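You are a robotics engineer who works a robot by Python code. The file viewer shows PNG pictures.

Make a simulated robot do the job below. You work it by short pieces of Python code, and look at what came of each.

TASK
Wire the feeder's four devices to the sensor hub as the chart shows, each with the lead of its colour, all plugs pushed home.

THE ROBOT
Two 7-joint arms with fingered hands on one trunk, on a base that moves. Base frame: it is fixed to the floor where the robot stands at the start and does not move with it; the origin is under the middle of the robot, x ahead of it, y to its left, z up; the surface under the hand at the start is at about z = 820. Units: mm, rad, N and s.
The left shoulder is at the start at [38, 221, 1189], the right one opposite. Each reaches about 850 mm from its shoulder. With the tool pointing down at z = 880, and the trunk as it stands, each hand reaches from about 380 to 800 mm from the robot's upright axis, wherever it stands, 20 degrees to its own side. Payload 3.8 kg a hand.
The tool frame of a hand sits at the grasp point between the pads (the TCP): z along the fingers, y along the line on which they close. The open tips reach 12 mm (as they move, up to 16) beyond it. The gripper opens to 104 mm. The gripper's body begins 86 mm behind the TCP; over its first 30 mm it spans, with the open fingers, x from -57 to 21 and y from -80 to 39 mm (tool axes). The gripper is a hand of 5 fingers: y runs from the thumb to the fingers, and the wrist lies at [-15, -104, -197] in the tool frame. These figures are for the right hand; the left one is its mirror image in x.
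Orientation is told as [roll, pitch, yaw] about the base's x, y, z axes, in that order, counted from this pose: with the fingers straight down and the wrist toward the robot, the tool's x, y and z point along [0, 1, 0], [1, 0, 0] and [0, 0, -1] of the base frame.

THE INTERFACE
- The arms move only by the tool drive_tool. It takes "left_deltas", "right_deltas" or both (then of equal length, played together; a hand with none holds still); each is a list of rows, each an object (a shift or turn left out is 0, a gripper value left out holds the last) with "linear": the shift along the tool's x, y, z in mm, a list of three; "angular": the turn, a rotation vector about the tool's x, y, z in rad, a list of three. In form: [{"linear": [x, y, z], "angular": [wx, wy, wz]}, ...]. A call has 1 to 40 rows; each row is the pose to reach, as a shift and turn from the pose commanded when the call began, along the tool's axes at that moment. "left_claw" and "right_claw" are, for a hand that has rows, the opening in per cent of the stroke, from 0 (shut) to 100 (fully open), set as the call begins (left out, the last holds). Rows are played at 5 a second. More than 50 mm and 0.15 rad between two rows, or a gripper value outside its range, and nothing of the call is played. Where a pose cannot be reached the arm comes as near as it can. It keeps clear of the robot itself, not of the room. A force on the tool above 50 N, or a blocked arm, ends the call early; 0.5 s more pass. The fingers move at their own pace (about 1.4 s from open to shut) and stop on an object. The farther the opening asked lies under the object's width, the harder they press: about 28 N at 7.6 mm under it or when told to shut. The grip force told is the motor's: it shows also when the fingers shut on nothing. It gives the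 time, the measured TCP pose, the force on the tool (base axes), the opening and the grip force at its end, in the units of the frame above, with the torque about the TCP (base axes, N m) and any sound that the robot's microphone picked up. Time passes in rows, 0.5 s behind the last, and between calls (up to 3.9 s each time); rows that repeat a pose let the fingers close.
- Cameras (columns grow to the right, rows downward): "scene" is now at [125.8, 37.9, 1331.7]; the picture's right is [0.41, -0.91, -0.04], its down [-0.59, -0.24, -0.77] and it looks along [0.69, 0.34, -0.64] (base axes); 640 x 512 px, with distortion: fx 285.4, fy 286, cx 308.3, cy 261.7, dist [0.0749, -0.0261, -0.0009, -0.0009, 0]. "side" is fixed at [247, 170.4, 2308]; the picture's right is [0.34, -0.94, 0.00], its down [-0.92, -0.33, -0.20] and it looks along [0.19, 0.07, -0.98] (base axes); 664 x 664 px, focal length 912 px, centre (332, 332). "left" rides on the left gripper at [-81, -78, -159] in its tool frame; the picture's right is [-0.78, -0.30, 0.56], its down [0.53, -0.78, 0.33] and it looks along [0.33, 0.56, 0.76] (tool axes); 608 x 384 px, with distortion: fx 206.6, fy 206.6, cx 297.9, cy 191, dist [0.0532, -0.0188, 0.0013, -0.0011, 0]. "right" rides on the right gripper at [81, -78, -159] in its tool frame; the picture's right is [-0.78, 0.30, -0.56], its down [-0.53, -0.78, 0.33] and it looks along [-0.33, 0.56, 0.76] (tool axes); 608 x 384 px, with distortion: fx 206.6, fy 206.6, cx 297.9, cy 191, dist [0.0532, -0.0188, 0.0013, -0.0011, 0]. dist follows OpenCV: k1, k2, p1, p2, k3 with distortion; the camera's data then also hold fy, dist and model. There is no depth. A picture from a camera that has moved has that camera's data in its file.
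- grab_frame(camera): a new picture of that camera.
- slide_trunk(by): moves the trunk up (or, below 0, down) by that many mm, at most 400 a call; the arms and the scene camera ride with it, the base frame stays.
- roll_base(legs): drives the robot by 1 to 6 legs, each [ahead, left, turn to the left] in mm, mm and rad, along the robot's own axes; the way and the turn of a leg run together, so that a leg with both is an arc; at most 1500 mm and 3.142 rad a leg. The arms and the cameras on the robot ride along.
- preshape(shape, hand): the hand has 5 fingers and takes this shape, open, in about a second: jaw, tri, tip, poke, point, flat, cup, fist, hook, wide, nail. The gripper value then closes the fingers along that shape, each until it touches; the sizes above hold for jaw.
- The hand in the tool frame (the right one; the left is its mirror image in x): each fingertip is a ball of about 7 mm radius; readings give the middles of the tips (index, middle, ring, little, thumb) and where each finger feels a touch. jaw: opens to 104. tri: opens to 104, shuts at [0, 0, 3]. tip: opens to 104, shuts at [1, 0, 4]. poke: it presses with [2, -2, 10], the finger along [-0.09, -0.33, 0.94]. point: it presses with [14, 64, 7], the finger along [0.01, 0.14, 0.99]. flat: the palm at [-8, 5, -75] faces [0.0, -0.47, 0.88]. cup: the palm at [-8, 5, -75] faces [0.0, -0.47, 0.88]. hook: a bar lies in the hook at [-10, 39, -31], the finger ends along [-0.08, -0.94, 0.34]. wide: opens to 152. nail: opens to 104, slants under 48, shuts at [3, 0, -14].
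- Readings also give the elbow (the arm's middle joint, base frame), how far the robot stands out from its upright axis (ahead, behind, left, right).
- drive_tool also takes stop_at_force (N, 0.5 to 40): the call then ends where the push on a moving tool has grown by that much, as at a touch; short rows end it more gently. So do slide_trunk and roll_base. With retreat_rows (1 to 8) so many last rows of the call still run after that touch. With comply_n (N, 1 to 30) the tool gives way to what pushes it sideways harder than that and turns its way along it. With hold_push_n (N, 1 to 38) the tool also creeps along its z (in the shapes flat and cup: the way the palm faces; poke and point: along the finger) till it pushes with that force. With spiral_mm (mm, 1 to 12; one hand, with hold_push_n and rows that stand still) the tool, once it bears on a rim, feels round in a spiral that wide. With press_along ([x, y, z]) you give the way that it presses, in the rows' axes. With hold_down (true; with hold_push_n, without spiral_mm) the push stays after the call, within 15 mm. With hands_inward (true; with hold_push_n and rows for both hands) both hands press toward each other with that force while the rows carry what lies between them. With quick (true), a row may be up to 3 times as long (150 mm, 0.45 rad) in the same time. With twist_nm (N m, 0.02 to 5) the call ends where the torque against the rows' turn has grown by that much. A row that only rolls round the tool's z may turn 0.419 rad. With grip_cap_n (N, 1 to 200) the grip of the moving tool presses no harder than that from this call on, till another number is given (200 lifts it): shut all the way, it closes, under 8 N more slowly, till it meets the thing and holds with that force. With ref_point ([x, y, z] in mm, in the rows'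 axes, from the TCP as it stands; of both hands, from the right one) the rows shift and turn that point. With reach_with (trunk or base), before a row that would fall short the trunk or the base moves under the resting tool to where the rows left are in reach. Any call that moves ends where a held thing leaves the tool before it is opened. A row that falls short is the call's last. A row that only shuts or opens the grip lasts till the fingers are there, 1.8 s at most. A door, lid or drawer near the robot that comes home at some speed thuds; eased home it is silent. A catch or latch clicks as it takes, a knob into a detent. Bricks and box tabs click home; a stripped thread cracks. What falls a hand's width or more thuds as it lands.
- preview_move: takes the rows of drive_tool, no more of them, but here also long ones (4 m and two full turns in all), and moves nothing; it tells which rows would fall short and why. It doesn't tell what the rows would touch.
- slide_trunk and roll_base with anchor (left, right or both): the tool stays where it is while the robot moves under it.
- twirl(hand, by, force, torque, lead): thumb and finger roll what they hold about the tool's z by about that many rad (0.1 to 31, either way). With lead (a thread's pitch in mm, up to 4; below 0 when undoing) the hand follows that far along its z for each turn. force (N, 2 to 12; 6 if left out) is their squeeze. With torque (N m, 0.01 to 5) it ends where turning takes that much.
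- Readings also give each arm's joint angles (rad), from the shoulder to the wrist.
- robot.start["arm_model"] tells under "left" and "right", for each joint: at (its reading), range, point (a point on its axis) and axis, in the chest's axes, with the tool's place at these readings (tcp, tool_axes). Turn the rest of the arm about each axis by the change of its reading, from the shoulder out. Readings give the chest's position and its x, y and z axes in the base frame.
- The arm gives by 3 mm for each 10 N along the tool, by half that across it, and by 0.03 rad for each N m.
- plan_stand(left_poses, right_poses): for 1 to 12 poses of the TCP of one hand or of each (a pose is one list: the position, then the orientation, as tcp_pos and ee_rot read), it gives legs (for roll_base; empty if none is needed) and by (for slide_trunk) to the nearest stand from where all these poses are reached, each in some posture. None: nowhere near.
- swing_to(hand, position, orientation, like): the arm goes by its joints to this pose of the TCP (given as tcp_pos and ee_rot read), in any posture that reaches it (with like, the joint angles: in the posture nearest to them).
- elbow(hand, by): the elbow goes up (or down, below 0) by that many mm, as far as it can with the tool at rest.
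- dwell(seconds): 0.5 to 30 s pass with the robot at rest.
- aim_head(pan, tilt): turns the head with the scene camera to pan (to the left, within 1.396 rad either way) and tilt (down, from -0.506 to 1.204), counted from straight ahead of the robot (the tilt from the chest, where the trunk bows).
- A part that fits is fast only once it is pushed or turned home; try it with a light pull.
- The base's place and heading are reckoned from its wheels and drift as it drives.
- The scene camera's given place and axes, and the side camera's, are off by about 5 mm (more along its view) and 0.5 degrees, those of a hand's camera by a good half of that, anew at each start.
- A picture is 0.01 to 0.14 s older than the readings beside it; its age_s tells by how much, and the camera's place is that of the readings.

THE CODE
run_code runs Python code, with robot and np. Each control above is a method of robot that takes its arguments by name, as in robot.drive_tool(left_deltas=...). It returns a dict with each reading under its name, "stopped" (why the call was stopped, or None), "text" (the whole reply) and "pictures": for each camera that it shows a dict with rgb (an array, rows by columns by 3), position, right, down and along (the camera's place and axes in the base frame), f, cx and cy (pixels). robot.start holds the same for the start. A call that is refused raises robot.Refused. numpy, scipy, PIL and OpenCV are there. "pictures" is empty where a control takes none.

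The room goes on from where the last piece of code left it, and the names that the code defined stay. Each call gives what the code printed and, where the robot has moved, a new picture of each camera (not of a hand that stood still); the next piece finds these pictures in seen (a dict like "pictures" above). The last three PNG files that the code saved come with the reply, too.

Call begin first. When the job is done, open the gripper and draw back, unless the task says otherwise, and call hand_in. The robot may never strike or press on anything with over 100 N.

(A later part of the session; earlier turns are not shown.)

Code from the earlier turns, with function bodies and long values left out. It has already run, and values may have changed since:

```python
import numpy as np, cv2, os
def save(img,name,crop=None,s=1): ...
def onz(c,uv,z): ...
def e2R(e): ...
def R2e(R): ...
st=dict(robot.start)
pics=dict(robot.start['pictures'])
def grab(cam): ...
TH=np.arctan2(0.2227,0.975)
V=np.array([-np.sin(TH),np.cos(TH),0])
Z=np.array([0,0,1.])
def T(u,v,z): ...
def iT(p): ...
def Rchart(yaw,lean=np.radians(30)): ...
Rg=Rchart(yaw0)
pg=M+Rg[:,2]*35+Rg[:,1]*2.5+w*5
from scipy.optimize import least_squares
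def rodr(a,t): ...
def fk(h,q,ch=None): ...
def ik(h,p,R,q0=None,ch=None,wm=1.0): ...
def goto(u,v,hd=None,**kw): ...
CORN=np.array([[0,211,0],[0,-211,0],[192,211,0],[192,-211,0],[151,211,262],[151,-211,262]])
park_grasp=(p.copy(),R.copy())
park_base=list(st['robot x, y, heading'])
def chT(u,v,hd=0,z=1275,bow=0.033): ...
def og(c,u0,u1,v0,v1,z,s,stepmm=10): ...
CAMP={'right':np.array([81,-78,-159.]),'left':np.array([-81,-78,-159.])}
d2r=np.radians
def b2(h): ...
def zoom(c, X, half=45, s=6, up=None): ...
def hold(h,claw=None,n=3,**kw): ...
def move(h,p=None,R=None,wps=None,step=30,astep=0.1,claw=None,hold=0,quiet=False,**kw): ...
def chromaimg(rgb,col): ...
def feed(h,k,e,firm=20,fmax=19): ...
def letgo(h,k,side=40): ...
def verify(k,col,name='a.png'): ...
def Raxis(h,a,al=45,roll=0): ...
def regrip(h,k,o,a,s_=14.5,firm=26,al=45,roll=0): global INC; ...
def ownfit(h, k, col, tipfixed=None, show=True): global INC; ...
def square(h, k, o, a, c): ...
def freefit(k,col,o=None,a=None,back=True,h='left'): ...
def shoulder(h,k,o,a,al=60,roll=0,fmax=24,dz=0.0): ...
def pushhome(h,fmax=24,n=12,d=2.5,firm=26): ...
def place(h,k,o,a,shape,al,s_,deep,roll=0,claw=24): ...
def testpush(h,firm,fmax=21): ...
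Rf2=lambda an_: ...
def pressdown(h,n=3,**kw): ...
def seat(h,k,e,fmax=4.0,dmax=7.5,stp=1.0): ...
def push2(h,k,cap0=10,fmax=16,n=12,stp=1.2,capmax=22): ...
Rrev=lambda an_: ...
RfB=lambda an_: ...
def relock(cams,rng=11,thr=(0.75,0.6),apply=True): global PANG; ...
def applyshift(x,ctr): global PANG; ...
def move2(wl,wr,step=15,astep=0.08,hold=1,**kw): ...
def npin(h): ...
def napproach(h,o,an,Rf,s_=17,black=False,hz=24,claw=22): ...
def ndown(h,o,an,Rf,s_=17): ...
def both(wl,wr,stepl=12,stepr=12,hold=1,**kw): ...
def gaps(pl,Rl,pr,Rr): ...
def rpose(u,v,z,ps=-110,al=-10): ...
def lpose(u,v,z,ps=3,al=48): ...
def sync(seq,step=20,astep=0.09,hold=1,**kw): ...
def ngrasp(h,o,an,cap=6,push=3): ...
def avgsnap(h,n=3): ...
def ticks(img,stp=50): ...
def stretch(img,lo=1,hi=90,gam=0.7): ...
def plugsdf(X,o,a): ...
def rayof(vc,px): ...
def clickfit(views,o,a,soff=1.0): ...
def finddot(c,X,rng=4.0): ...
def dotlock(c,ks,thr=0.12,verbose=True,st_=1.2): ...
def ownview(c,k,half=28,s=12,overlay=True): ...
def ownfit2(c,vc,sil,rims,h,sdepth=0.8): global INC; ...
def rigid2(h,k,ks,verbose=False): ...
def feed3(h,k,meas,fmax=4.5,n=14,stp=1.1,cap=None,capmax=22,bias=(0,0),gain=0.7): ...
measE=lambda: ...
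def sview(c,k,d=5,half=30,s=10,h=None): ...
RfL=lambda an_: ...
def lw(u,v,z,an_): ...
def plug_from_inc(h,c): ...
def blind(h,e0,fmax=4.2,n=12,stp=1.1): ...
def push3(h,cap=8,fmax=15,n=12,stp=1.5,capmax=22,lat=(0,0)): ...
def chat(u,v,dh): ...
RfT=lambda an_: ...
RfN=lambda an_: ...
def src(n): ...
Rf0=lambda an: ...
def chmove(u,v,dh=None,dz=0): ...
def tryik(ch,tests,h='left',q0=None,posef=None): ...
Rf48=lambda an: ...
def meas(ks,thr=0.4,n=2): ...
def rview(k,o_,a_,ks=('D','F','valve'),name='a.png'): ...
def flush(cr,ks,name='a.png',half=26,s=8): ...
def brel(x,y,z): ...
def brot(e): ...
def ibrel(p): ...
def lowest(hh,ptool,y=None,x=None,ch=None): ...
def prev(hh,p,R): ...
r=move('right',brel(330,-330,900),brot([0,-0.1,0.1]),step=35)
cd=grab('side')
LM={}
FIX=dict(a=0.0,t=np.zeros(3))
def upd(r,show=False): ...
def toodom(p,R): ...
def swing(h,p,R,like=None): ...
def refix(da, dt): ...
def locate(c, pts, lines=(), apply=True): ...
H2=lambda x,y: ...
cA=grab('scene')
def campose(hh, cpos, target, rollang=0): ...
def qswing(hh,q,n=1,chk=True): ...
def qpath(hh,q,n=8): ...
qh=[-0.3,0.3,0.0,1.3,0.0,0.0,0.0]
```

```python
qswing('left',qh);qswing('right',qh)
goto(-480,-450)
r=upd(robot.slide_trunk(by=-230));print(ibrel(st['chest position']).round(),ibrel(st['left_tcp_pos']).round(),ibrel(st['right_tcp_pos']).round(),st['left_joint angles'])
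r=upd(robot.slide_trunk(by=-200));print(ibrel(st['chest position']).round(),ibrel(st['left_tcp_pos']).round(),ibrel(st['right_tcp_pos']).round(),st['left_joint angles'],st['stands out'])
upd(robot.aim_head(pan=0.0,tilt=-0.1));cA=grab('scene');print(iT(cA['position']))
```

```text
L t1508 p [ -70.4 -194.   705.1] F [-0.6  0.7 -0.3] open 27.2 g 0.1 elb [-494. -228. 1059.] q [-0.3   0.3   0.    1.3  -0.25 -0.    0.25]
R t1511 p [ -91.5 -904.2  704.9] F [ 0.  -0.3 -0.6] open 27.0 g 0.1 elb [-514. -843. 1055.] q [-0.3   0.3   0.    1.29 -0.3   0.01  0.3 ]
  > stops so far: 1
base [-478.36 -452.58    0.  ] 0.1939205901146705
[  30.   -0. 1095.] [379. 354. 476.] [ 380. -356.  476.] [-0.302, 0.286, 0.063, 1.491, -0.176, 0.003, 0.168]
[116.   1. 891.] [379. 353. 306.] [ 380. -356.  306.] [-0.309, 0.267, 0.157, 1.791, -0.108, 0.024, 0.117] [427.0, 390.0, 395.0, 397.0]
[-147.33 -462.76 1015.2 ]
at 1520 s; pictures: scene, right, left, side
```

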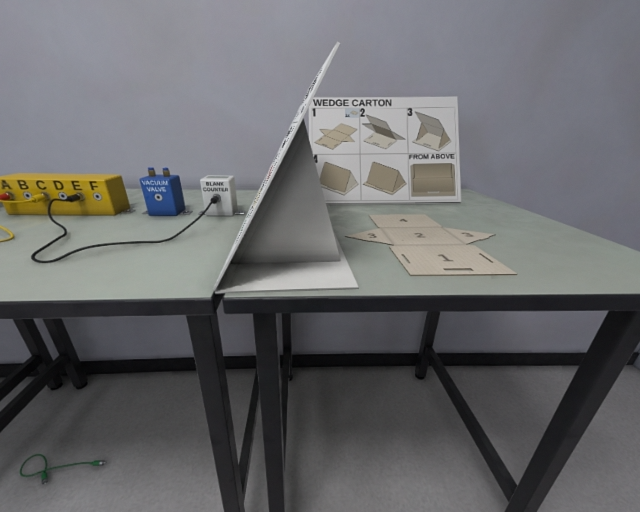

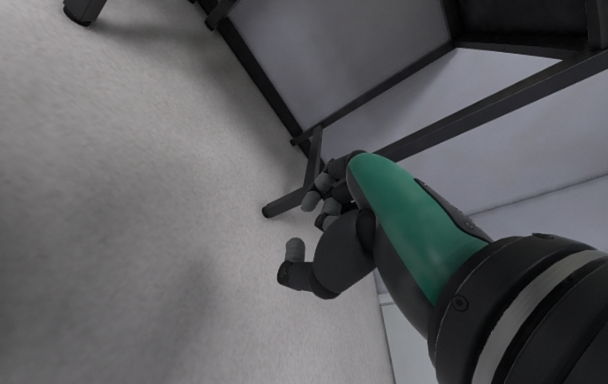

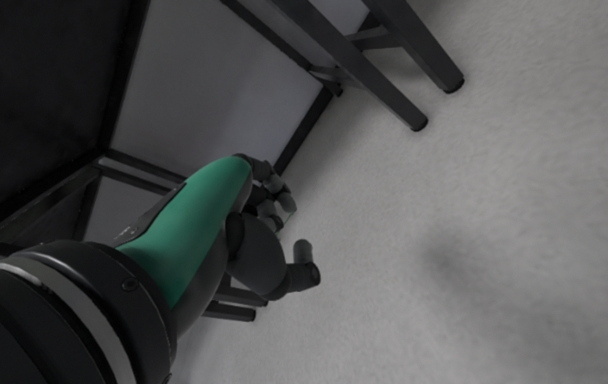

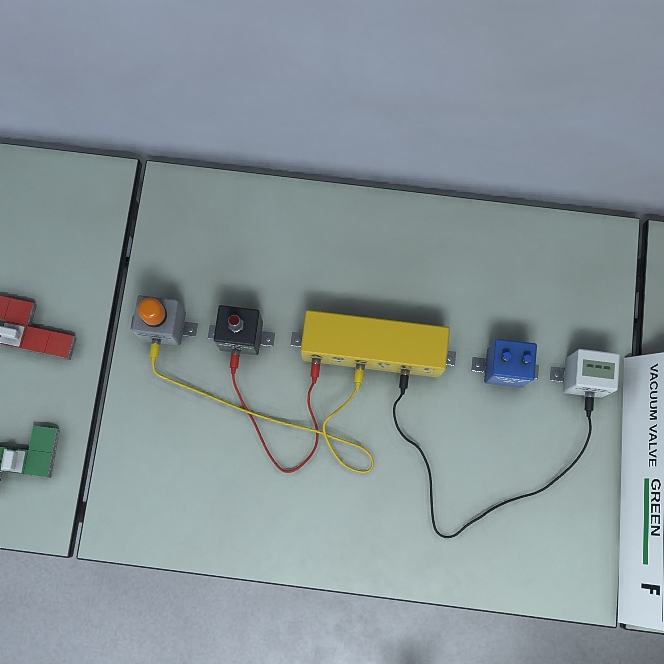

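```python
goto(-350,-480,st['robot x, y, heading'][2])
upd(robot.aim_head(pan=0.0,tilt=0.35))
def avgcam(nm,n=4):
    cs_=[grab(nm) for _ in range(n)];c=dict(cs_[0]);c['rgb']=np.mean([x['rgb'].astype(np.float32) for x in cs_],0).round().astype(np.uint8);return c
cA=avgcam('scene',5);print(iT(cA['position']))
ims=[ticks(zoom(cA,X,30,10)['rgb']) for X in (T(185,-365,822),T(188,-535,822))]
save(np.hstack(ims),'a.png')
```

```text
> stops so far: 1
base [-358.39 -474.67    0.  ] 0.1969205901146705
[ -38.95 -489.32  975.5 ]
at 1523 s; pictures: scene, right, left, side, a.png
```

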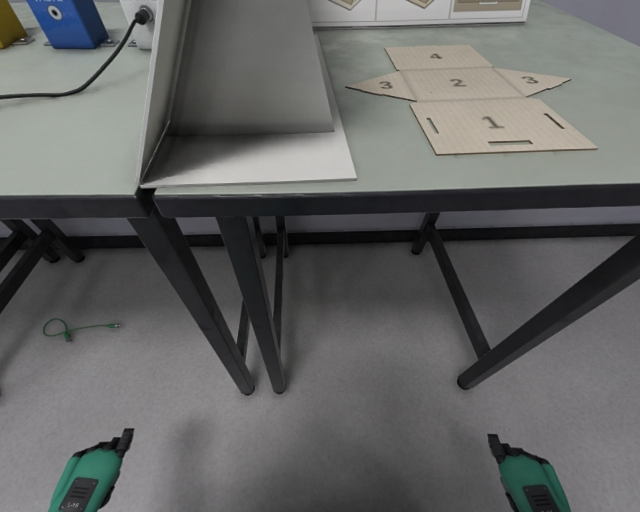

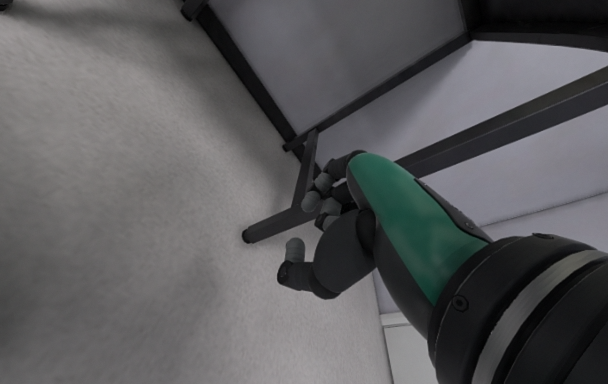

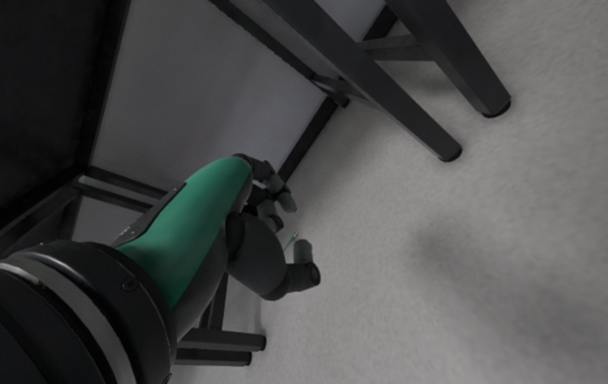

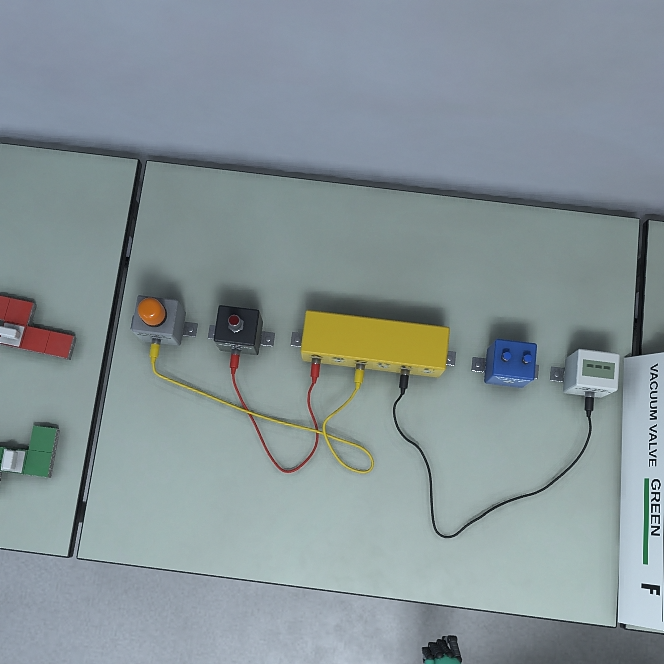

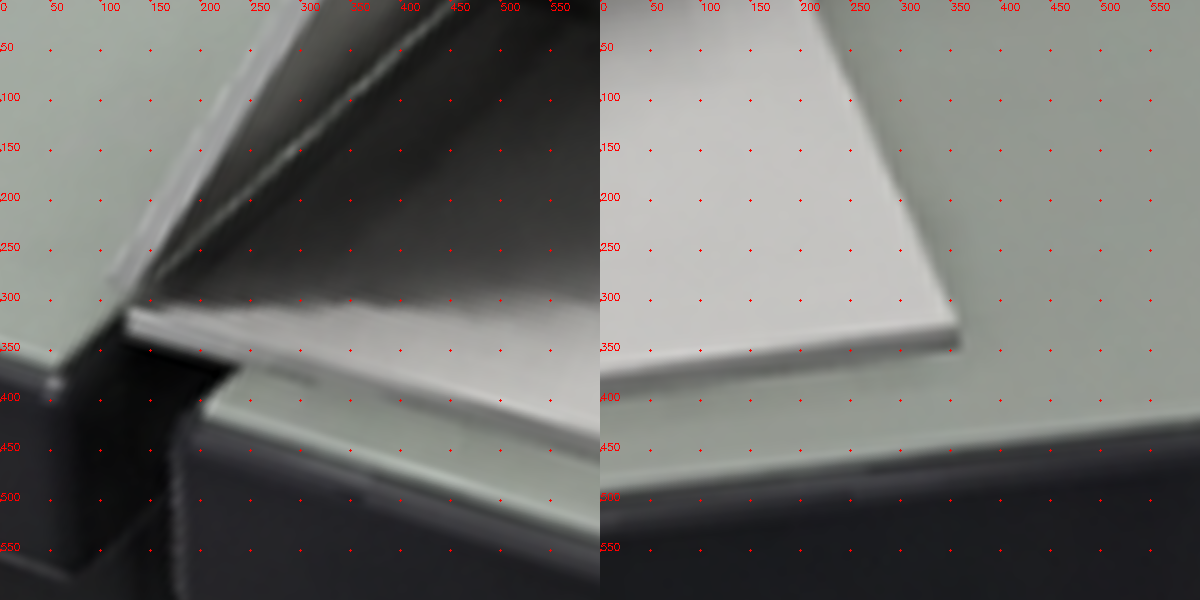

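```python
def lowpose(hh,x,y,z,roll=0,ptool=(0,0,0),lean=0):
    # hand in line with the stretched arm; ptool is the tool point to be put at (x,y,z), base-relative
    sg=1 if hh=='right' else -1;ptool=np.array(ptool,float)
    S=fk(hh,st[hh+'_joint angles'])[2][1];X=brel(x,y,z);d=X-S;d/=np.linalg.norm(d)
    a=ptool-np.array([-15*sg,-104,-197.]);a/=np.linalg.norm(a)
    def fr(a,b):
        b=b-a*(a@b);b/=np.linalg.norm(b);return np.array([a,b,np.cross(a,b)]).T
    fw=rodr(Z,st['robot x, y, heading'][2]+roll)@np.array([1.,0,0])
    R=fr(d,fw)@fr(a,np.array([0,1.,0])).T;return X-R@ptool,R
for ro in (0,1.57,-1.57):
  for x,y,z in [(150,360,42),(150,330,38),(150,300,36),(60,330,42),(250,330,42)]:
    p,R=lowpose('left',x,y,z,ro);t=prev('left',p,R);print(ro,(x,y,z),t.split('\n')[0][:230])
SH={}
for shp in ('jaw','tri','tip','flat','cup','hook','point','poke','wide'):
    r=upd(robot.preshape(shape=shp,hand='left'));SH[shp]=np.array(st['left_fingertips'])
    print(shp,st['left_fingertips'],(np.linalg.norm(SH[shp]-[15,-104,-197],axis=1)+7).round())
```

```text
0 (150, 360, 42) every row is in reach
0 (150, 330, 38) every row is in reach
0 (150, 300, 36) left hand would fall short: row 1 (row 1: the arm would meet the robot's body; short by 39.0 mm and 0.087 rad; no clear posture reaches the last pose from here; with reach_with the robot looks for a place from which the rows are i
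0 (60, 330, 42) left hand would fall short: row 1 (row 1: the arm would meet the robot's body; short by 59.0 mm and 0.14 rad; no clear posture reaches the last pose from here; with reach_with the robot looks for a place from which the rows are in
0 (250, 330, 42) every row is in reach
1.57 (150, 360, 42) every row is in reach
1.57 (150, 330, 38) every row is in reach
1.57 (150, 300, 36) left hand would fall short: row 1 (row 1: the arm would meet the robot's body; short by 77.0 mm and 0.419 rad; no clear posture reaches the last pose from here; with reach_with the robot looks for a place from which the rows are i
1.57 (60, 330, 42) left hand would fall short: row 1 (row 1: the arm would meet the robot's body; short by 103.0 mm and 0.471 rad; no clear posture reaches the last pose from here; with reach_with the robot looks for a place from which the rows are 
1.57 (250, 330, 42) every row is in reach
-1.57 (150, 360, 42) every row is in reach
-1.57 (150, 330, 38) every row is in reach
-1.57 (150, 300, 36) left hand would fall short: row 1 (row 1: the arm would meet the robot's body; short by 57.0 mm and 0.244 rad; no clear posture reaches the last pose from here; with reach_with the robot looks for a place from which the rows are i
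-1.57 (60, 330, 42) left hand would fall short: row 1 (row 1: the arm would meet the robot's body; short by 94.0 mm and 0.384 rad; no clear posture reaches the last pose from here; with reach_with the robot looks for a place from which the rows are i
-1.57 (250, 330, 42) every row is in reach
jaw [[-5.7, 54.4, 4.0], [11.3, 55.4, 4.1], [25.9, 50.8, 2.5], [44.0, 51.2, -16.3], [-0.7, -58.2, 2.7]] [264. 264. 260. 247. 212.]
tri [[-8.7, 59.4, 3.0], [8.5, 59.1, 4.1], [25.6, -7.4, -52.2], [36.5, -9.2, -57.0], [0.3, -60.5, 2.4]] [266. 266. 181. 177. 212.]
tip [[-0.2, 58.7, 2.3], [8.9, -2.9, -42.6], [25.4, -7.2, -54.9], [36.1, -8.8, -60.8], [0.3, -60.5, 2.4]] [265. 192. 179. 175. 212.]
flat [[-11.3, 91.2, -21.5], [11.7, 99.9, -14.2], [32.5, 89.2, -16.4], [56.9, 69.0, -29.1], [-46.1, 53.4, -47.5]] [271. 281. 272. 252. 233.]
cup [[-19.9, 98.6, -28.6], [9.2, 106.4, -19.9], [38.1, 99.6, -28.6], [63.4, 75.9, -39.1], [-52.5, 42.3, -35.5]] [273. 282. 272. 251. 235.]
hook [[-8.1, 35.1, -14.4], [10.4, 39.8, -8.8], [27.6, 32.9, -14.8], [46.8, 24.0, -28.1], [-49.0, 50.4, -43.3]] [238. 244. 235. 221. 234.]
point [[-14.2, 65.7, -2.2], [10.7, -7.9, -52.0], [24.7, -9.5, -57.8], [36.9, -10.5, -62.3], [-18.2, 33.5, -27.1]] [267. 181. 176. 172. 228.]
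poke [[-1.8, 1.9, 2.8], [9.1, -3.7, -44.7], [25.2, -7.3, -51.3], [37.3, -8.5, -54.9], [-13.1, 0.2, -38.3]] [234. 189. 182. 180. 199.]
wide [[-4.3, 80.4, -11.7], [11.9, 77.0, -9.9], [27.3, 73.9, -11.9], [46.5, 68.4, -28.8], [0.2, -81.1, -12.4]] [269. 267. 264. 250. 194.]
at 1533 s; pictures: scene, left, side
```

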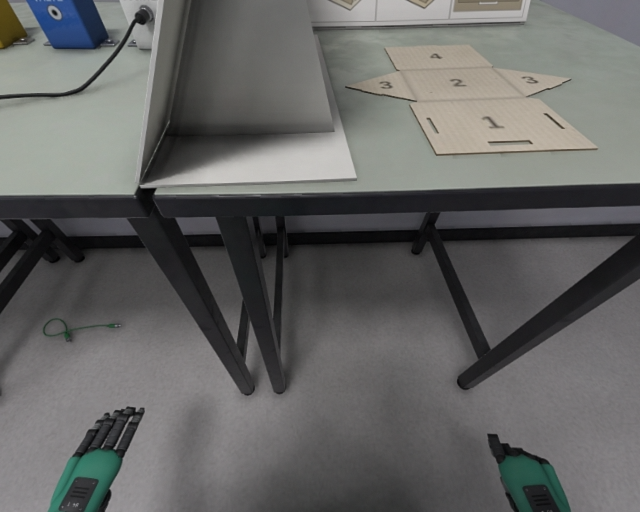

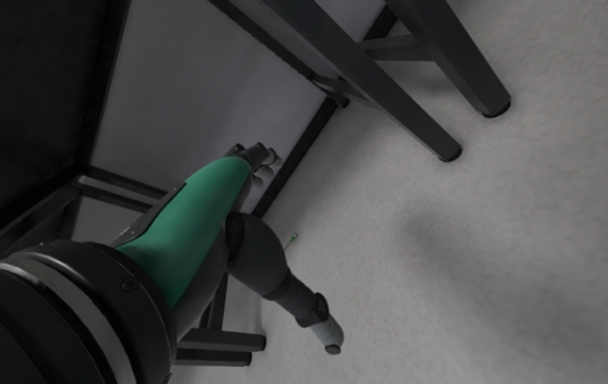

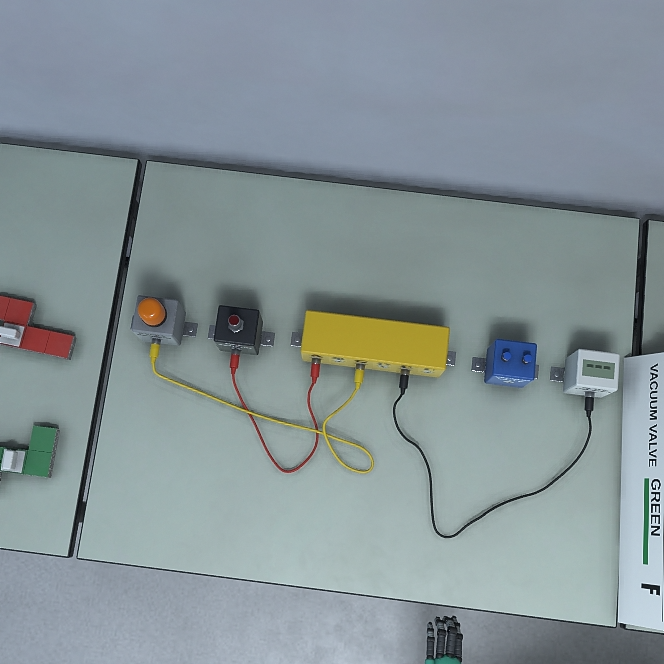

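```python
SCAN={}
for shp in ('cup','flat','wide','hook'):
    upd(robot.preshape(shape=shp,hand='left'));print(shp)
    for cl in (100,85,70,55,40,20,0):
        hold('left',cl,5,grip_cap_n=12);t=np.array(st['left_fingertips']);SCAN[shp,cl]=t
        print('  ',cl,t[:3].round(0).tolist(),'th',t[4].round(0),'dx',np.diff(t[:4,0]).round(1),'reach',(np.linalg.norm(t-[15,-104,-197],axis=1)+7).round(),'open',st['left_opening'])
```

```text
cup
   100 [[-20.0, 99.0, -28.0], [9.0, 110.0, -24.0], [38.0, 101.0, -28.0]] th [-53.  40. -33.] dx [28.9 28.9 26.7] reach [273. 283. 274. 253. 236.] open 58.6
   85 [[-19.0, 95.0, -24.0], [9.0, 106.0, -19.0], [36.0, 97.0, -23.0]] th [-53.  42. -35.] dx [27.9 27.1 27.9] reach [273. 282. 274. 252. 235.] open 53.0
   70 [[-18.0, 90.0, -19.0], [9.0, 101.0, -13.0], [37.0, 93.0, -17.0]] th [-54.  40. -35.] dx [27.1 27.9 26.8] reach [272. 283. 275. 253. 235.] open 41.6
   55 [[-17.0, 86.0, -15.0], [10.0, 95.0, -9.0], [36.0, 87.0, -14.0]] th [-54.  40. -35.] dx [26.6 26.2 26. ] reach [272. 281. 273. 251. 235.] open 33.4
   40 [[-17.0, 81.0, -11.0], [10.0, 91.0, -4.0], [36.0, 82.0, -10.0]] th [-54.  40. -35.] dx [26.3 26.7 25. ] reach [271. 281. 272. 251. 235.] open 25.5
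   20 [[-16.0, 69.0, -4.0], [10.0, 77.0, 3.0], [34.0, 70.0, -3.0]] th [-54.  41. -35.] dx [25.5 24.1 23.5] reach [268. 277. 269. 248. 235.] open 12.1
   0 [[-8.0, 17.0, -3.0], [10.0, 19.0, 4.0], [28.0, 15.0, -2.0]] th [-54.  41. -35.] dx [17.4 18.5 17.7] reach [237. 243. 236. 220. 235.] open 0.0
flat
   100 [[-12.0, 96.0, -24.0], [10.0, 106.0, -19.0], [32.0, 98.0, -24.0]] th [-40.  56. -47.] dx [22.5 21.8 22.3] reach [273. 282. 273. 251. 233.] open 0.1
   85 [[-12.0, 96.0, -24.0], [10.0, 106.0, -19.0], [32.0, 98.0, -24.0]] th [-40.  56. -47.] dx [22.5 21.8 22.3] reach [273. 282. 273. 251. 233.] open 0.1
   70 [[-12.0, 96.0, -24.0], [10.0, 106.0, -19.0], [32.0, 98.0, -24.0]] th [-40.  56. -47.] dx [22.5 21.8 22.3] reach [273. 282. 273. 251. 233.] open 0.1
   55 [[-12.0, 96.0, -24.0], [10.0, 106.0, -19.0], [32.0, 98.0, -24.0]] th [-40.  56. -47.] dx [22.5 21.8 22.3] reach [273. 282. 273. 251. 233.] open 0.1
   40 [[-12.0, 96.0, -24.0], [10.0, 106.0, -19.0], [32.0, 98.0, -24.0]] th [-40.  56. -47.] dx [22.5 21.8 22.3] reach [273. 282. 273. 251. 233.] open 0.1
   20 [[-12.0, 96.0, -24.0], [10.0, 106.0, -19.0], [32.0, 98.0, -24.0]] th [-40.  56. -47.] dx [22.5 21.8 22.3] reach [273. 282. 273. 251. 233.] open 0.1
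   0 [[-12.0, 96.0, -24.0], [10.0, 106.0, -19.0], [32.0, 98.0, -24.0]] th [-40.  56. -47.] dx [22.5 21.8 22.3] reach [273. 282. 273. 251. 233.] open 0.1
wide
   100 [[-6.0, 84.0, -15.0], [11.0, 84.0, -13.0], [27.0, 84.0, -16.0]] th [ -0. -84. -15.] dx [16.3 16.3 19.2] reach [269. 270. 268. 250. 191.] open 151.4
   85 [[-6.0, 72.0, -5.0], [11.0, 73.0, -3.0], [27.0, 72.0, -8.0]] th [ -0. -72.  -5.] dx [17.1 16.  15.9] reach [268. 269. 266. 251. 202.] open 128.3
   70 [[-6.0, 60.0, 2.0], [11.0, 61.0, 3.0], [27.0, 61.0, 1.0]] th [  0. -60.   0.] dx [17.2 15.7 15.6] reach [266. 266. 265. 248. 210.] open 105.8
   55 [[-6.0, 49.0, 4.0], [11.0, 49.0, 4.0], [27.0, 50.0, 1.0]] th [ -0. -50.   3.] dx [16.5 15.9 16. ] reach [261. 260. 258. 247. 215.] open 84.8
   40 [[-6.0, 38.0, 4.0], [11.0, 38.0, 4.0], [28.0, 38.0, 0.0]] th [  1. -38.   3.] dx [16.7 16.9 14.7] reach [254. 253. 250. 242. 218.] open 63.0
   20 [[-6.0, 22.0, 4.0], [11.0, 23.0, 4.0], [28.0, 23.0, 0.0]] th [ -0. -24.   3.] dx [17.6 17.4 14.8] reach [245. 245. 242. 234. 223.] open 30.9
   0 [[-7.0, 4.0, 4.0], [11.0, 2.0, 3.0], [28.0, 4.0, 0.0]] th [ 0. -3.  2.] dx [18.  16.7 14.3] reach [236. 234. 232. 224. 230.] open 0.0
hook
   100 [[-7.0, 33.0, -16.0], [10.0, 37.0, -10.0], [29.0, 32.0, -16.0]] th [-49.  50. -41.] dx [17.1 19.1 17.3] reach [235. 241. 234. 218. 235.] open 39.9
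   85 [[-9.0, 25.0, -20.0], [10.0, 28.0, -14.0], [28.0, 21.0, -20.0]] th [-50.  48. -41.] dx [19.  17.6 17.1] reach [228. 232. 224. 211. 234.] open 34.0
   70 [[-7.0, 18.0, -24.0], [10.0, 21.0, -20.0], [28.0, 15.0, -25.0]] th [-48.  47. -41.] dx [17.1 18.1 17.2] reach [220. 223. 217. 204. 233.] open 28.3
   55 [[-7.0, 12.0, -31.0], [11.0, 15.0, -26.0], [28.0, 10.0, -32.0]] th [-50.  48. -42.] dx [17.4 16.9 17.4] reach [211. 215. 208. 197. 234.] open 22.1
   40 [[-7.0, 9.0, -36.0], [10.0, 10.0, -33.0], [26.0, 6.0, -38.0]] th [-50.  48. -42.] dx [17.  16.5 17.7] reach [205. 206. 201. 192. 234.] open 16.1
   20 [[-7.0, 6.0, -46.0], [10.0, 6.0, -41.0], [27.0, 4.0, -47.0]] th [-40.  52. -44.] dx [17.3 16.7 17.2] reach [195. 198. 193. 187. 232.] open 9.6
   0 [[-7.0, 4.0, -56.0], [10.0, 4.0, -54.0], [27.0, 1.0, -58.0]] th [-39.  53. -44.] dx [17.3 16.8 16.5] reach [186. 186. 182. 183. 233.] open 1.7
at 1607 s; pictures: scene, left, side
```

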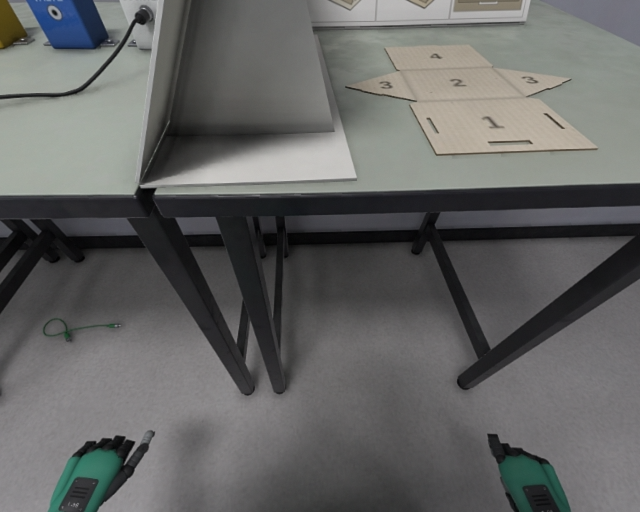

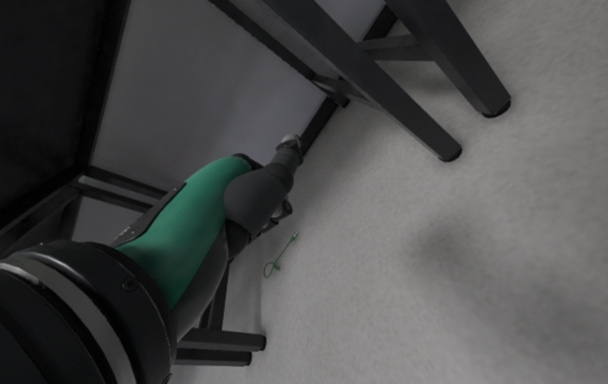

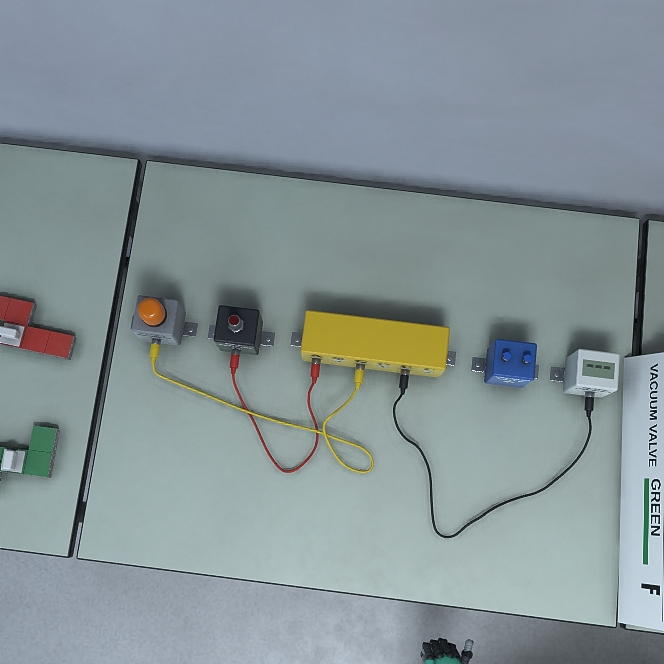

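```python
upd(robot.preshape(shape='jaw',hand='left'))
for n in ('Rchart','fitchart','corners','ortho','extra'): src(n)
print(CORN);print(park_grasp,park_base)
try: print(pg,Rg)
except Exception as e: print(e)
cs=avgcam('scene',3)
for px in ((141,187),(357,179)): print(iT(onz(cs,px,823)).round(1))
print(iT(onz(cs,(316,28),823)).round(1))
save(og(cs,300,620,100,520,5,2.5,20),'a.png')
```

```text
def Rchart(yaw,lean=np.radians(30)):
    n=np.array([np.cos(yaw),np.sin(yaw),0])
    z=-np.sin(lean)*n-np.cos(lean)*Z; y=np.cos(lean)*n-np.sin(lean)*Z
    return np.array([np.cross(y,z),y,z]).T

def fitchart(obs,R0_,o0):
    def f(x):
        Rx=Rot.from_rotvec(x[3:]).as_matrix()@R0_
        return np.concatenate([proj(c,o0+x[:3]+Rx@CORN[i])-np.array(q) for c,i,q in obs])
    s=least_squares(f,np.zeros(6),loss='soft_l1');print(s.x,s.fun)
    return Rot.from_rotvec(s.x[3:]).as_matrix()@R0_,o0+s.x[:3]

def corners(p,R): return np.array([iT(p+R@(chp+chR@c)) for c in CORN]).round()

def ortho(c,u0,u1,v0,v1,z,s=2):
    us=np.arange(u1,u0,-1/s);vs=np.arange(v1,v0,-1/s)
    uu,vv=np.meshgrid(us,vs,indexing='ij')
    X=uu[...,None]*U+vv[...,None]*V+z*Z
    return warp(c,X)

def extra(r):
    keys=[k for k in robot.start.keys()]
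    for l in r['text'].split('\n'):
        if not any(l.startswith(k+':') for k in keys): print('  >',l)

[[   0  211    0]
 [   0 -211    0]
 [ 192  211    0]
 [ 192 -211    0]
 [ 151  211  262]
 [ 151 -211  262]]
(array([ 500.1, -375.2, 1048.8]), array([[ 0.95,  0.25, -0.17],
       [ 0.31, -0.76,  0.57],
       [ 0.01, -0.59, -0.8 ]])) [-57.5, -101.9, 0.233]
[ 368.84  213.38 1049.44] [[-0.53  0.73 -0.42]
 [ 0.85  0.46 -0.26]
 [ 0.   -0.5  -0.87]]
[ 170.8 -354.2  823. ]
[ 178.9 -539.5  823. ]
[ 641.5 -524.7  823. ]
at 1608 s; pictures: scene, left, side, a.png
```

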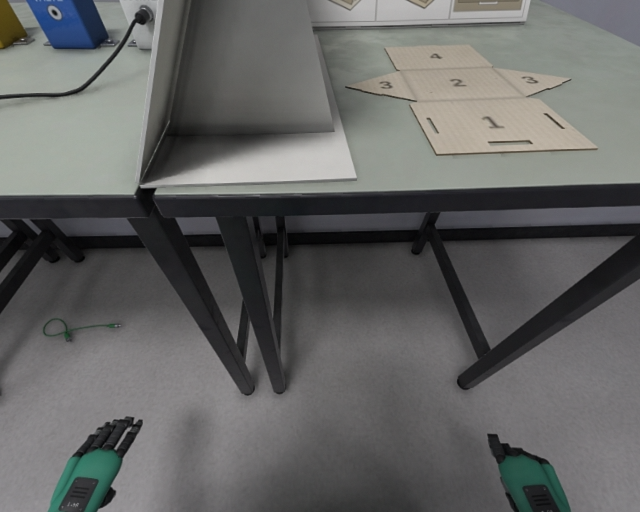

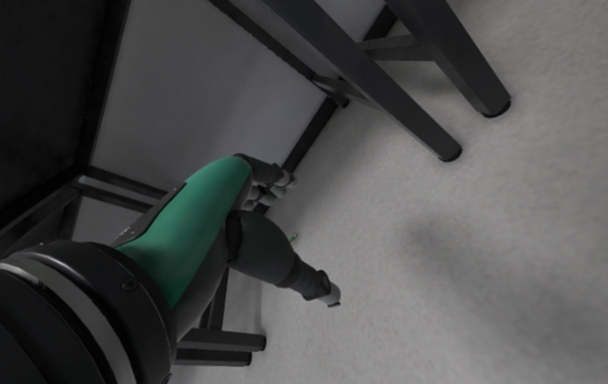

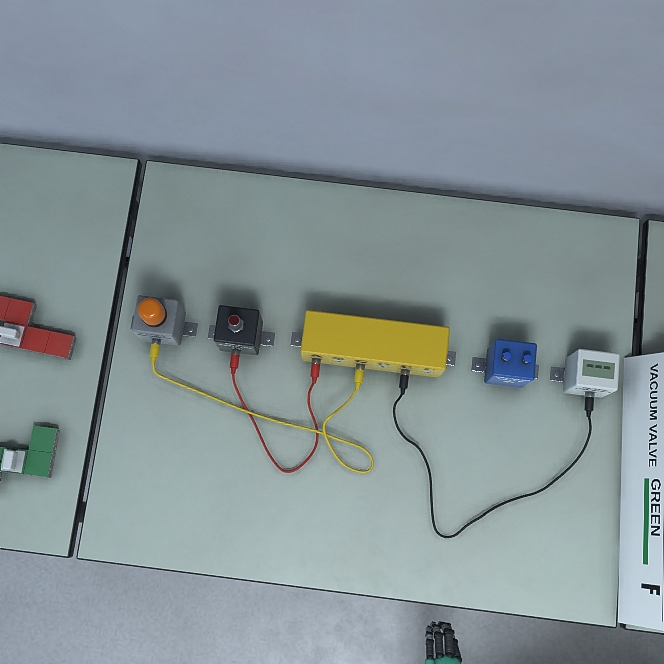

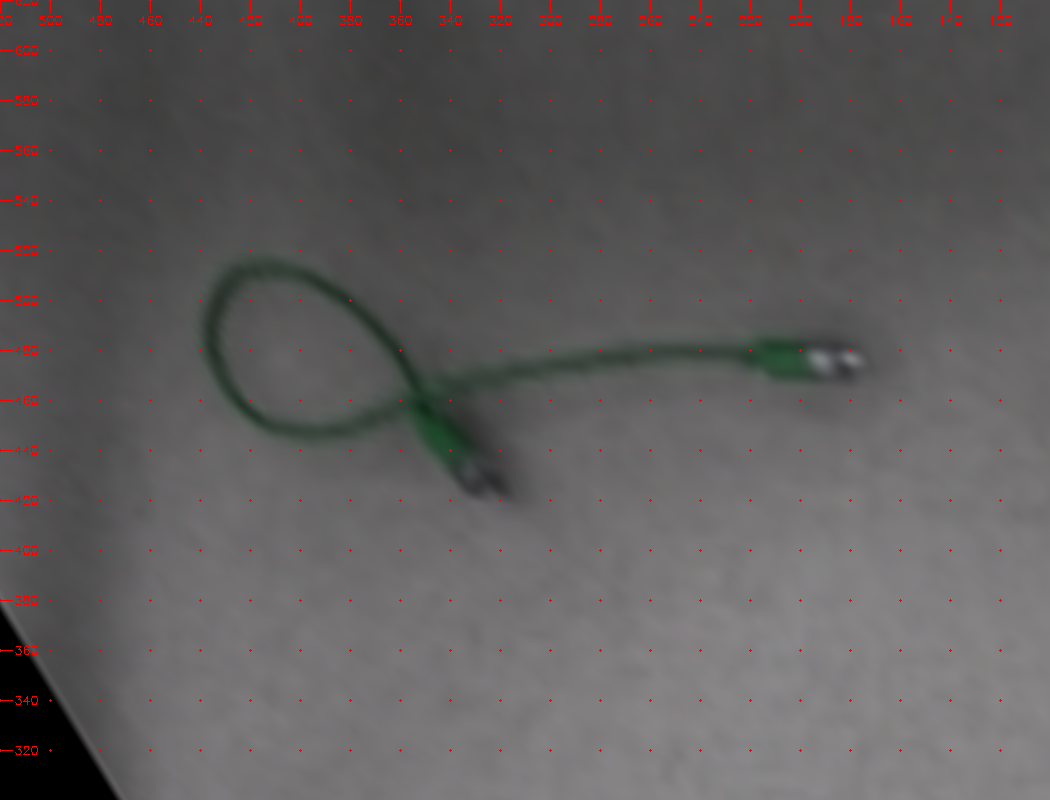

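```python
goto(-560,-150)
p,R=lowpose('left',170,440,230,0);r=move('left',p,R,step=30)
r=upd(robot.slide_trunk(by=360));print(ibrel(st['chest position']).round(),ibrel(st['left_tcp_pos']).round(),ibrel(st['right_tcp_pos']).round(),st['stands out']);b2('left');b2('right')
upd(robot.aim_head(pan=-0.2,tilt=0.5));cA=avgcam('scene',2)
save(ticks(cv2.resize(cA['rgb'],None,fx=2,fy=2,interpolation=cv2.INTER_CUBIC)),'a.png')
def lowch(u,v,dh=0):
    Rz=rodr(Z,TH+dh);return T(u,v,0)+Rz@np.array([116.5,0,891.5]),Rz@rodr(np.array([0,1.,0]),0.533)
yawP=TH+d2r(-88);gP=T(398,-481,1050)
ch=chT(-80,-100,0,1280,0.033)
for q0 in ([1.2,0.8,-1,1.6,0,-0.5,0],[1.5,1.2,-1.2,2,1.4,-1.5,-1],[1.5,1.2,-1.2,2,-1.4,1.5,1]):
    q,*e=ik('right',gP,Rchart(yawP),np.array(q0),ch,wm=0.1);print('park',q.round(2),np.round(e,2),iT(fk('right',q,ch)[2][3]).round())
for bv in (330,400):
  for q0 in ([0.9,0,0,0.6,0,0,0],[0.9,0,0,0.6,1.5,0,-1.5],[1.2,0.2,-1,0.6,1.5,-1,-0.5]):
    ch=lowch(-200,bv);q,*e=ik('right',T(520,185,268),Rchart(TH,d2r(-5)),np.array(q0),ch,wm=0.1);print('rake',bv,q.round(2),np.round(e,2),iT(fk('right',q,ch)[2][3]).round())
```

```text
> stops so far: 1
base [-557.66 -162.99    0.  ] 0.2059205901146705
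L t1613 p [-380.8  272.6  230.2] F [-0.2 -0.5 -1.1] open 104.0 g 0.0 elb [-607.  133.  678.] q [-0.4   0.24  0.24  1.71 -0.12 -0.63  0.1 ]
[ -19.   -0. 1288.] [170. 439. 588.] [ 381. -359.  664.] [426.0, 372.0, 491.0, 396.0]
L t1618 p [-379.4  273.1  588.2] F [-0.3 -0.3  0.4] open 104.0 g 0.1 elb [-623.  127. 1016.] q [-0.41  0.22  0.18  1.32 -0.16 -0.7   0.  ]
R t1618 p [-183.2 -529.1  663.5] F [-1.5  1.  -0.5] open 27.0 g 0.1 elb [-606. -473. 1016.] q [-0.3   0.31  0.    1.32 -0.06 -0.01  0.07]
park [ 0.81  1.01 -0.52  1.6   1.05 -1.93  1.81] [0.   0.   0.08] [  76. -561. 1178.]
park [ 2.21  0.88 -2.57  2.19  1.12 -1.23 -3.  ] [135.39   0.6    0.  ] [ 116. -537. 1372.]
park [ 1.56  1.22 -1.54  1.6  -1.7   1.61 -1.22] [0.  0.  0.4] [  68. -585. 1275.]
rake 330 [ 1.09 -0.04 -0.21  0.52 -0.23 -0.36  0.41] [0.   0.   0.36] [128. 128. 639.]
rake 330 [ 1.35 -0.12  1.18  0.03  1.26  0.13 -2.44] [6.23 0.   0.  ] [172. 116. 679.]
rake 330 [ 1.21  0.13 -1.    0.52  0.06 -0.38  0.95] [0.   0.   0.48] [146.  95. 653.]
rake 400 [ 1.06  0.09 -0.24  0.57  0.1  -0.35  0.15] [0.   0.   0.49] [122. 160. 634.]
rake 400 [ 1.36 -0.    1.7   0.03 -1.37 -0.1  -0.34] [9.08 0.01 0.  ] [163. 150. 671.]
rake 400 [ 1.17  0.26 -0.93  0.57  0.26 -0.32  0.7 ] [0.   0.   0.54] [138. 127. 651.]
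at 1619 s; pictures: scene, right, left, side, a.png
```

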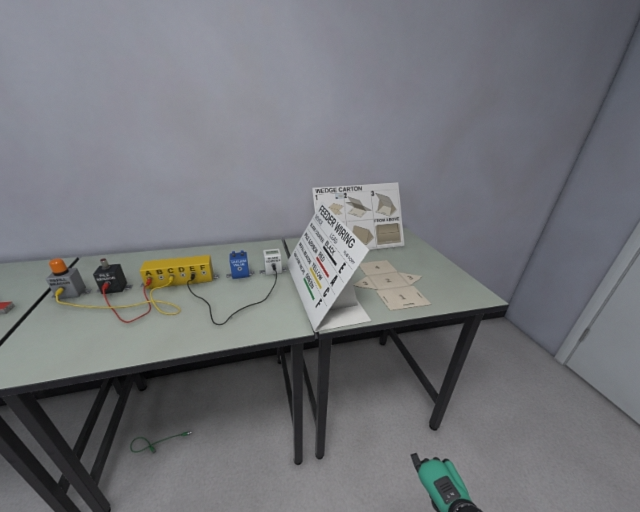

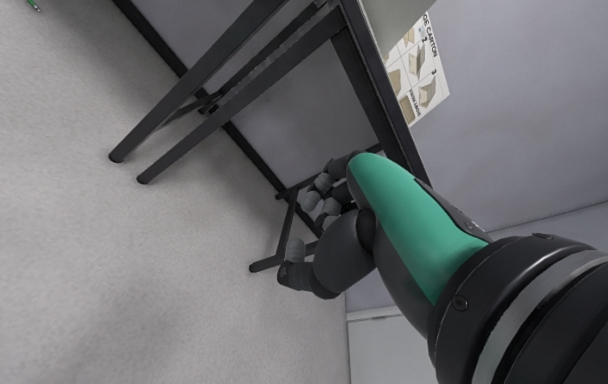

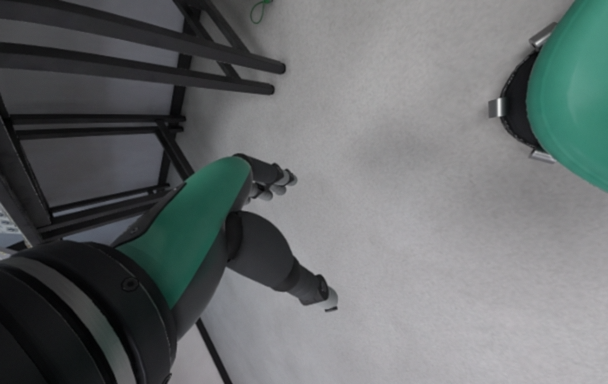

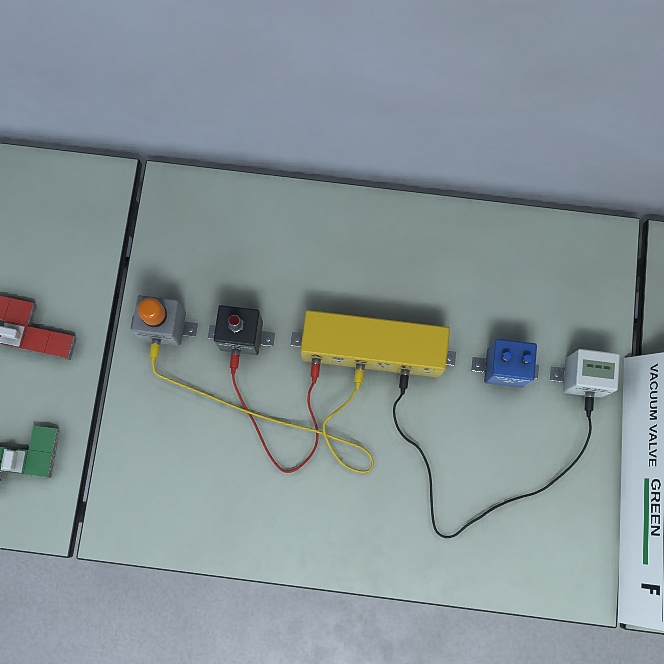

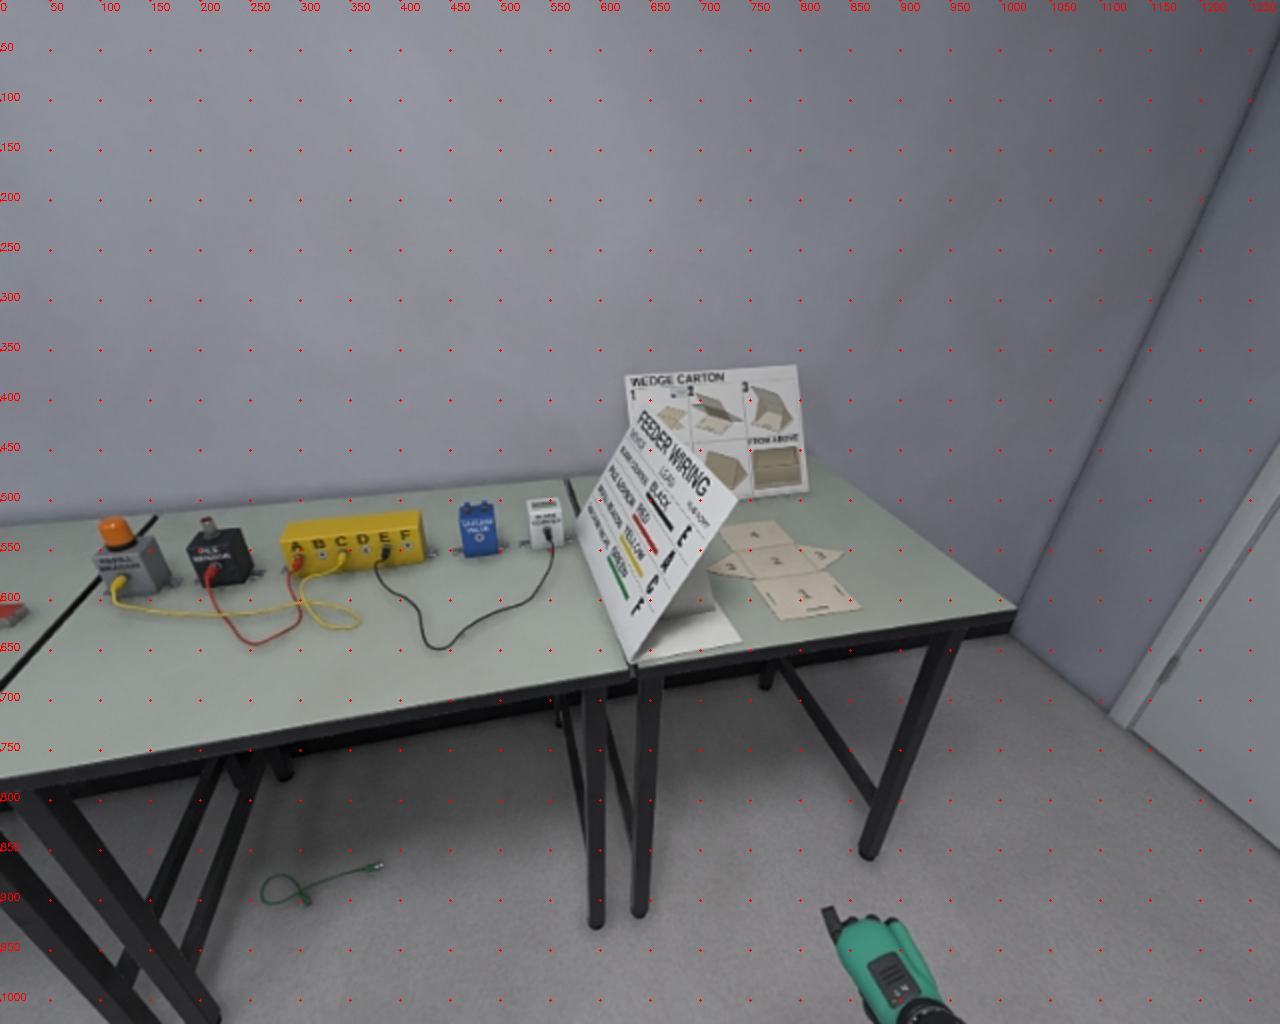

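```python
r=upd(robot.slide_trunk(by=70));print(ibrel(st['chest position']).round(),st['chest axes'][0])
upd(robot.preshape(shape='jaw',hand='right'))
chP=chmove(-95,-150,0);RP=Rchart(yawP)
for pp in (gP,gP-RP[:,2]*100+Z*50):
    q,*e=ik('right',pp,RP,np.array([0.8,1,-0.5,1.6,1.05,-1.9,1.8]),chP,wm=0.1);print(q.round(2),np.round(e,2),iT(fk('right',q,chP)[2][3]).round())
qpre=q;qpath('right',qpre,8)
```

```text
[ -27.   -0. 1360.] [0.9800048627928023, 0.19918383193035682, -0.0027]
[ 0.79  0.89 -0.71  1.53  0.98 -1.77  1.9 ] [0.   0.   0.24] [  71. -588. 1236.]
[ 1.26  1.06 -1.    1.47  1.26 -1.88  1.83] [0.   0.   0.13] [  76. -616. 1325.]
   [ 382. -360.  735.] elb [ -42. -309. 1085.] wr [ 217. -345.  885.]
   [ 475. -334.  788.] elb [  20. -335. 1090.] wr [ 317. -341.  946.]
   [ 539. -313.  853.] elb [  77. -360. 1110.] wr [ 393. -337. 1021.]
   [ 575. -301.  922.] elb [ 124. -384. 1143.] wr [ 447. -336. 1102.]
   [ 586. -303.  991.] elb [ 158. -407. 1186.] wr [ 480. -341. 1185.]
   [ 575. -320. 1059.] elb [ 177. -429. 1234.] wr [ 496. -351. 1266.]
   [ 544. -347. 1124.] elb [ 181. -448. 1282.] wr [ 495. -367. 1341.]
   [ 495. -381. 1187.] elb [ 171. -466. 1325.] wr [ 480. -390. 1410.]
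at 1621 s; pictures: scene, right, left, side
```

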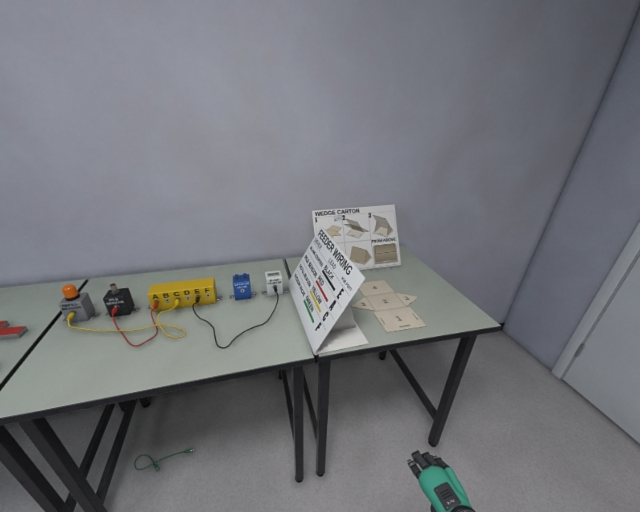

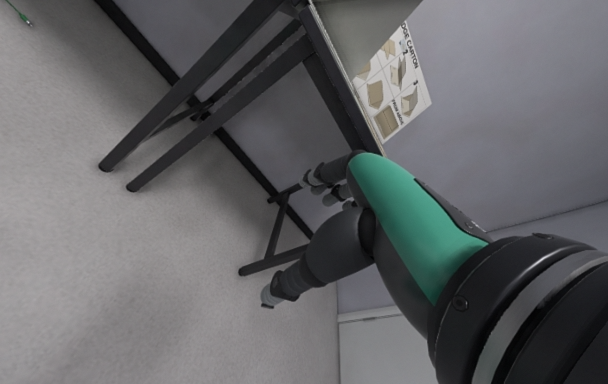

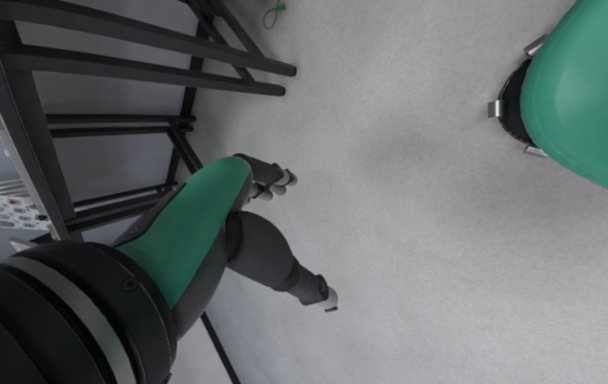

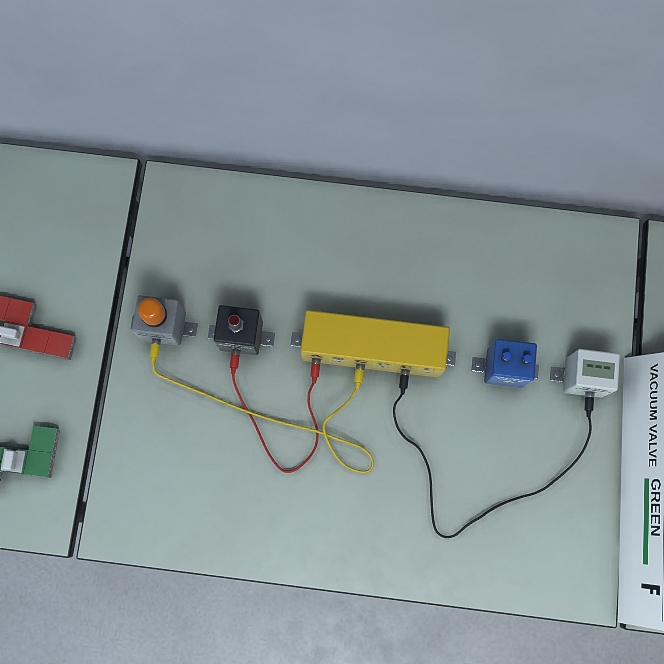

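```python
qswing('right',qpre)
hold('right',58,4,grip_cap_n=200)
goto(-100,-150)
upd(robot.aim_head(pan=-0.35,tilt=0.75));cA=avgcam('scene',2);cr=avgsnap('right',2)
save(ticks(cv2.resize(cA['rgb'],None,fx=2,fy=2,interpolation=cv2.INTER_CUBIC)),'a.png')
save(ticks(cv2.resize(cr['rgb'],None,fx=2,fy=2,interpolation=cv2.INTER_CUBIC)),'b.png');b2('right')
```

```text
R t1625 p [ -71.1 -553.5 1186.7] F [-0.5  0.   0.1] open 97.6 g 0.1 elb [-400. -635. 1332.] q [ 1.31  1.08 -1.07  1.47  1.29 -1.86  1.84]
  > stops so far: 1
base [-100.62 -147.98    0.  ] 0.2079205901146705
R t1632 p [ 386.7 -540.2 1185.9] F [ 0.1 -0.1  0.6] open 61.1 g 0.1 elb [  61. -622. 1331.] q [ 1.31  1.08 -1.07  1.47  1.29 -1.86  1.84]
at 1632 s; pictures: scene, right, left, side, a.png, b.png
```

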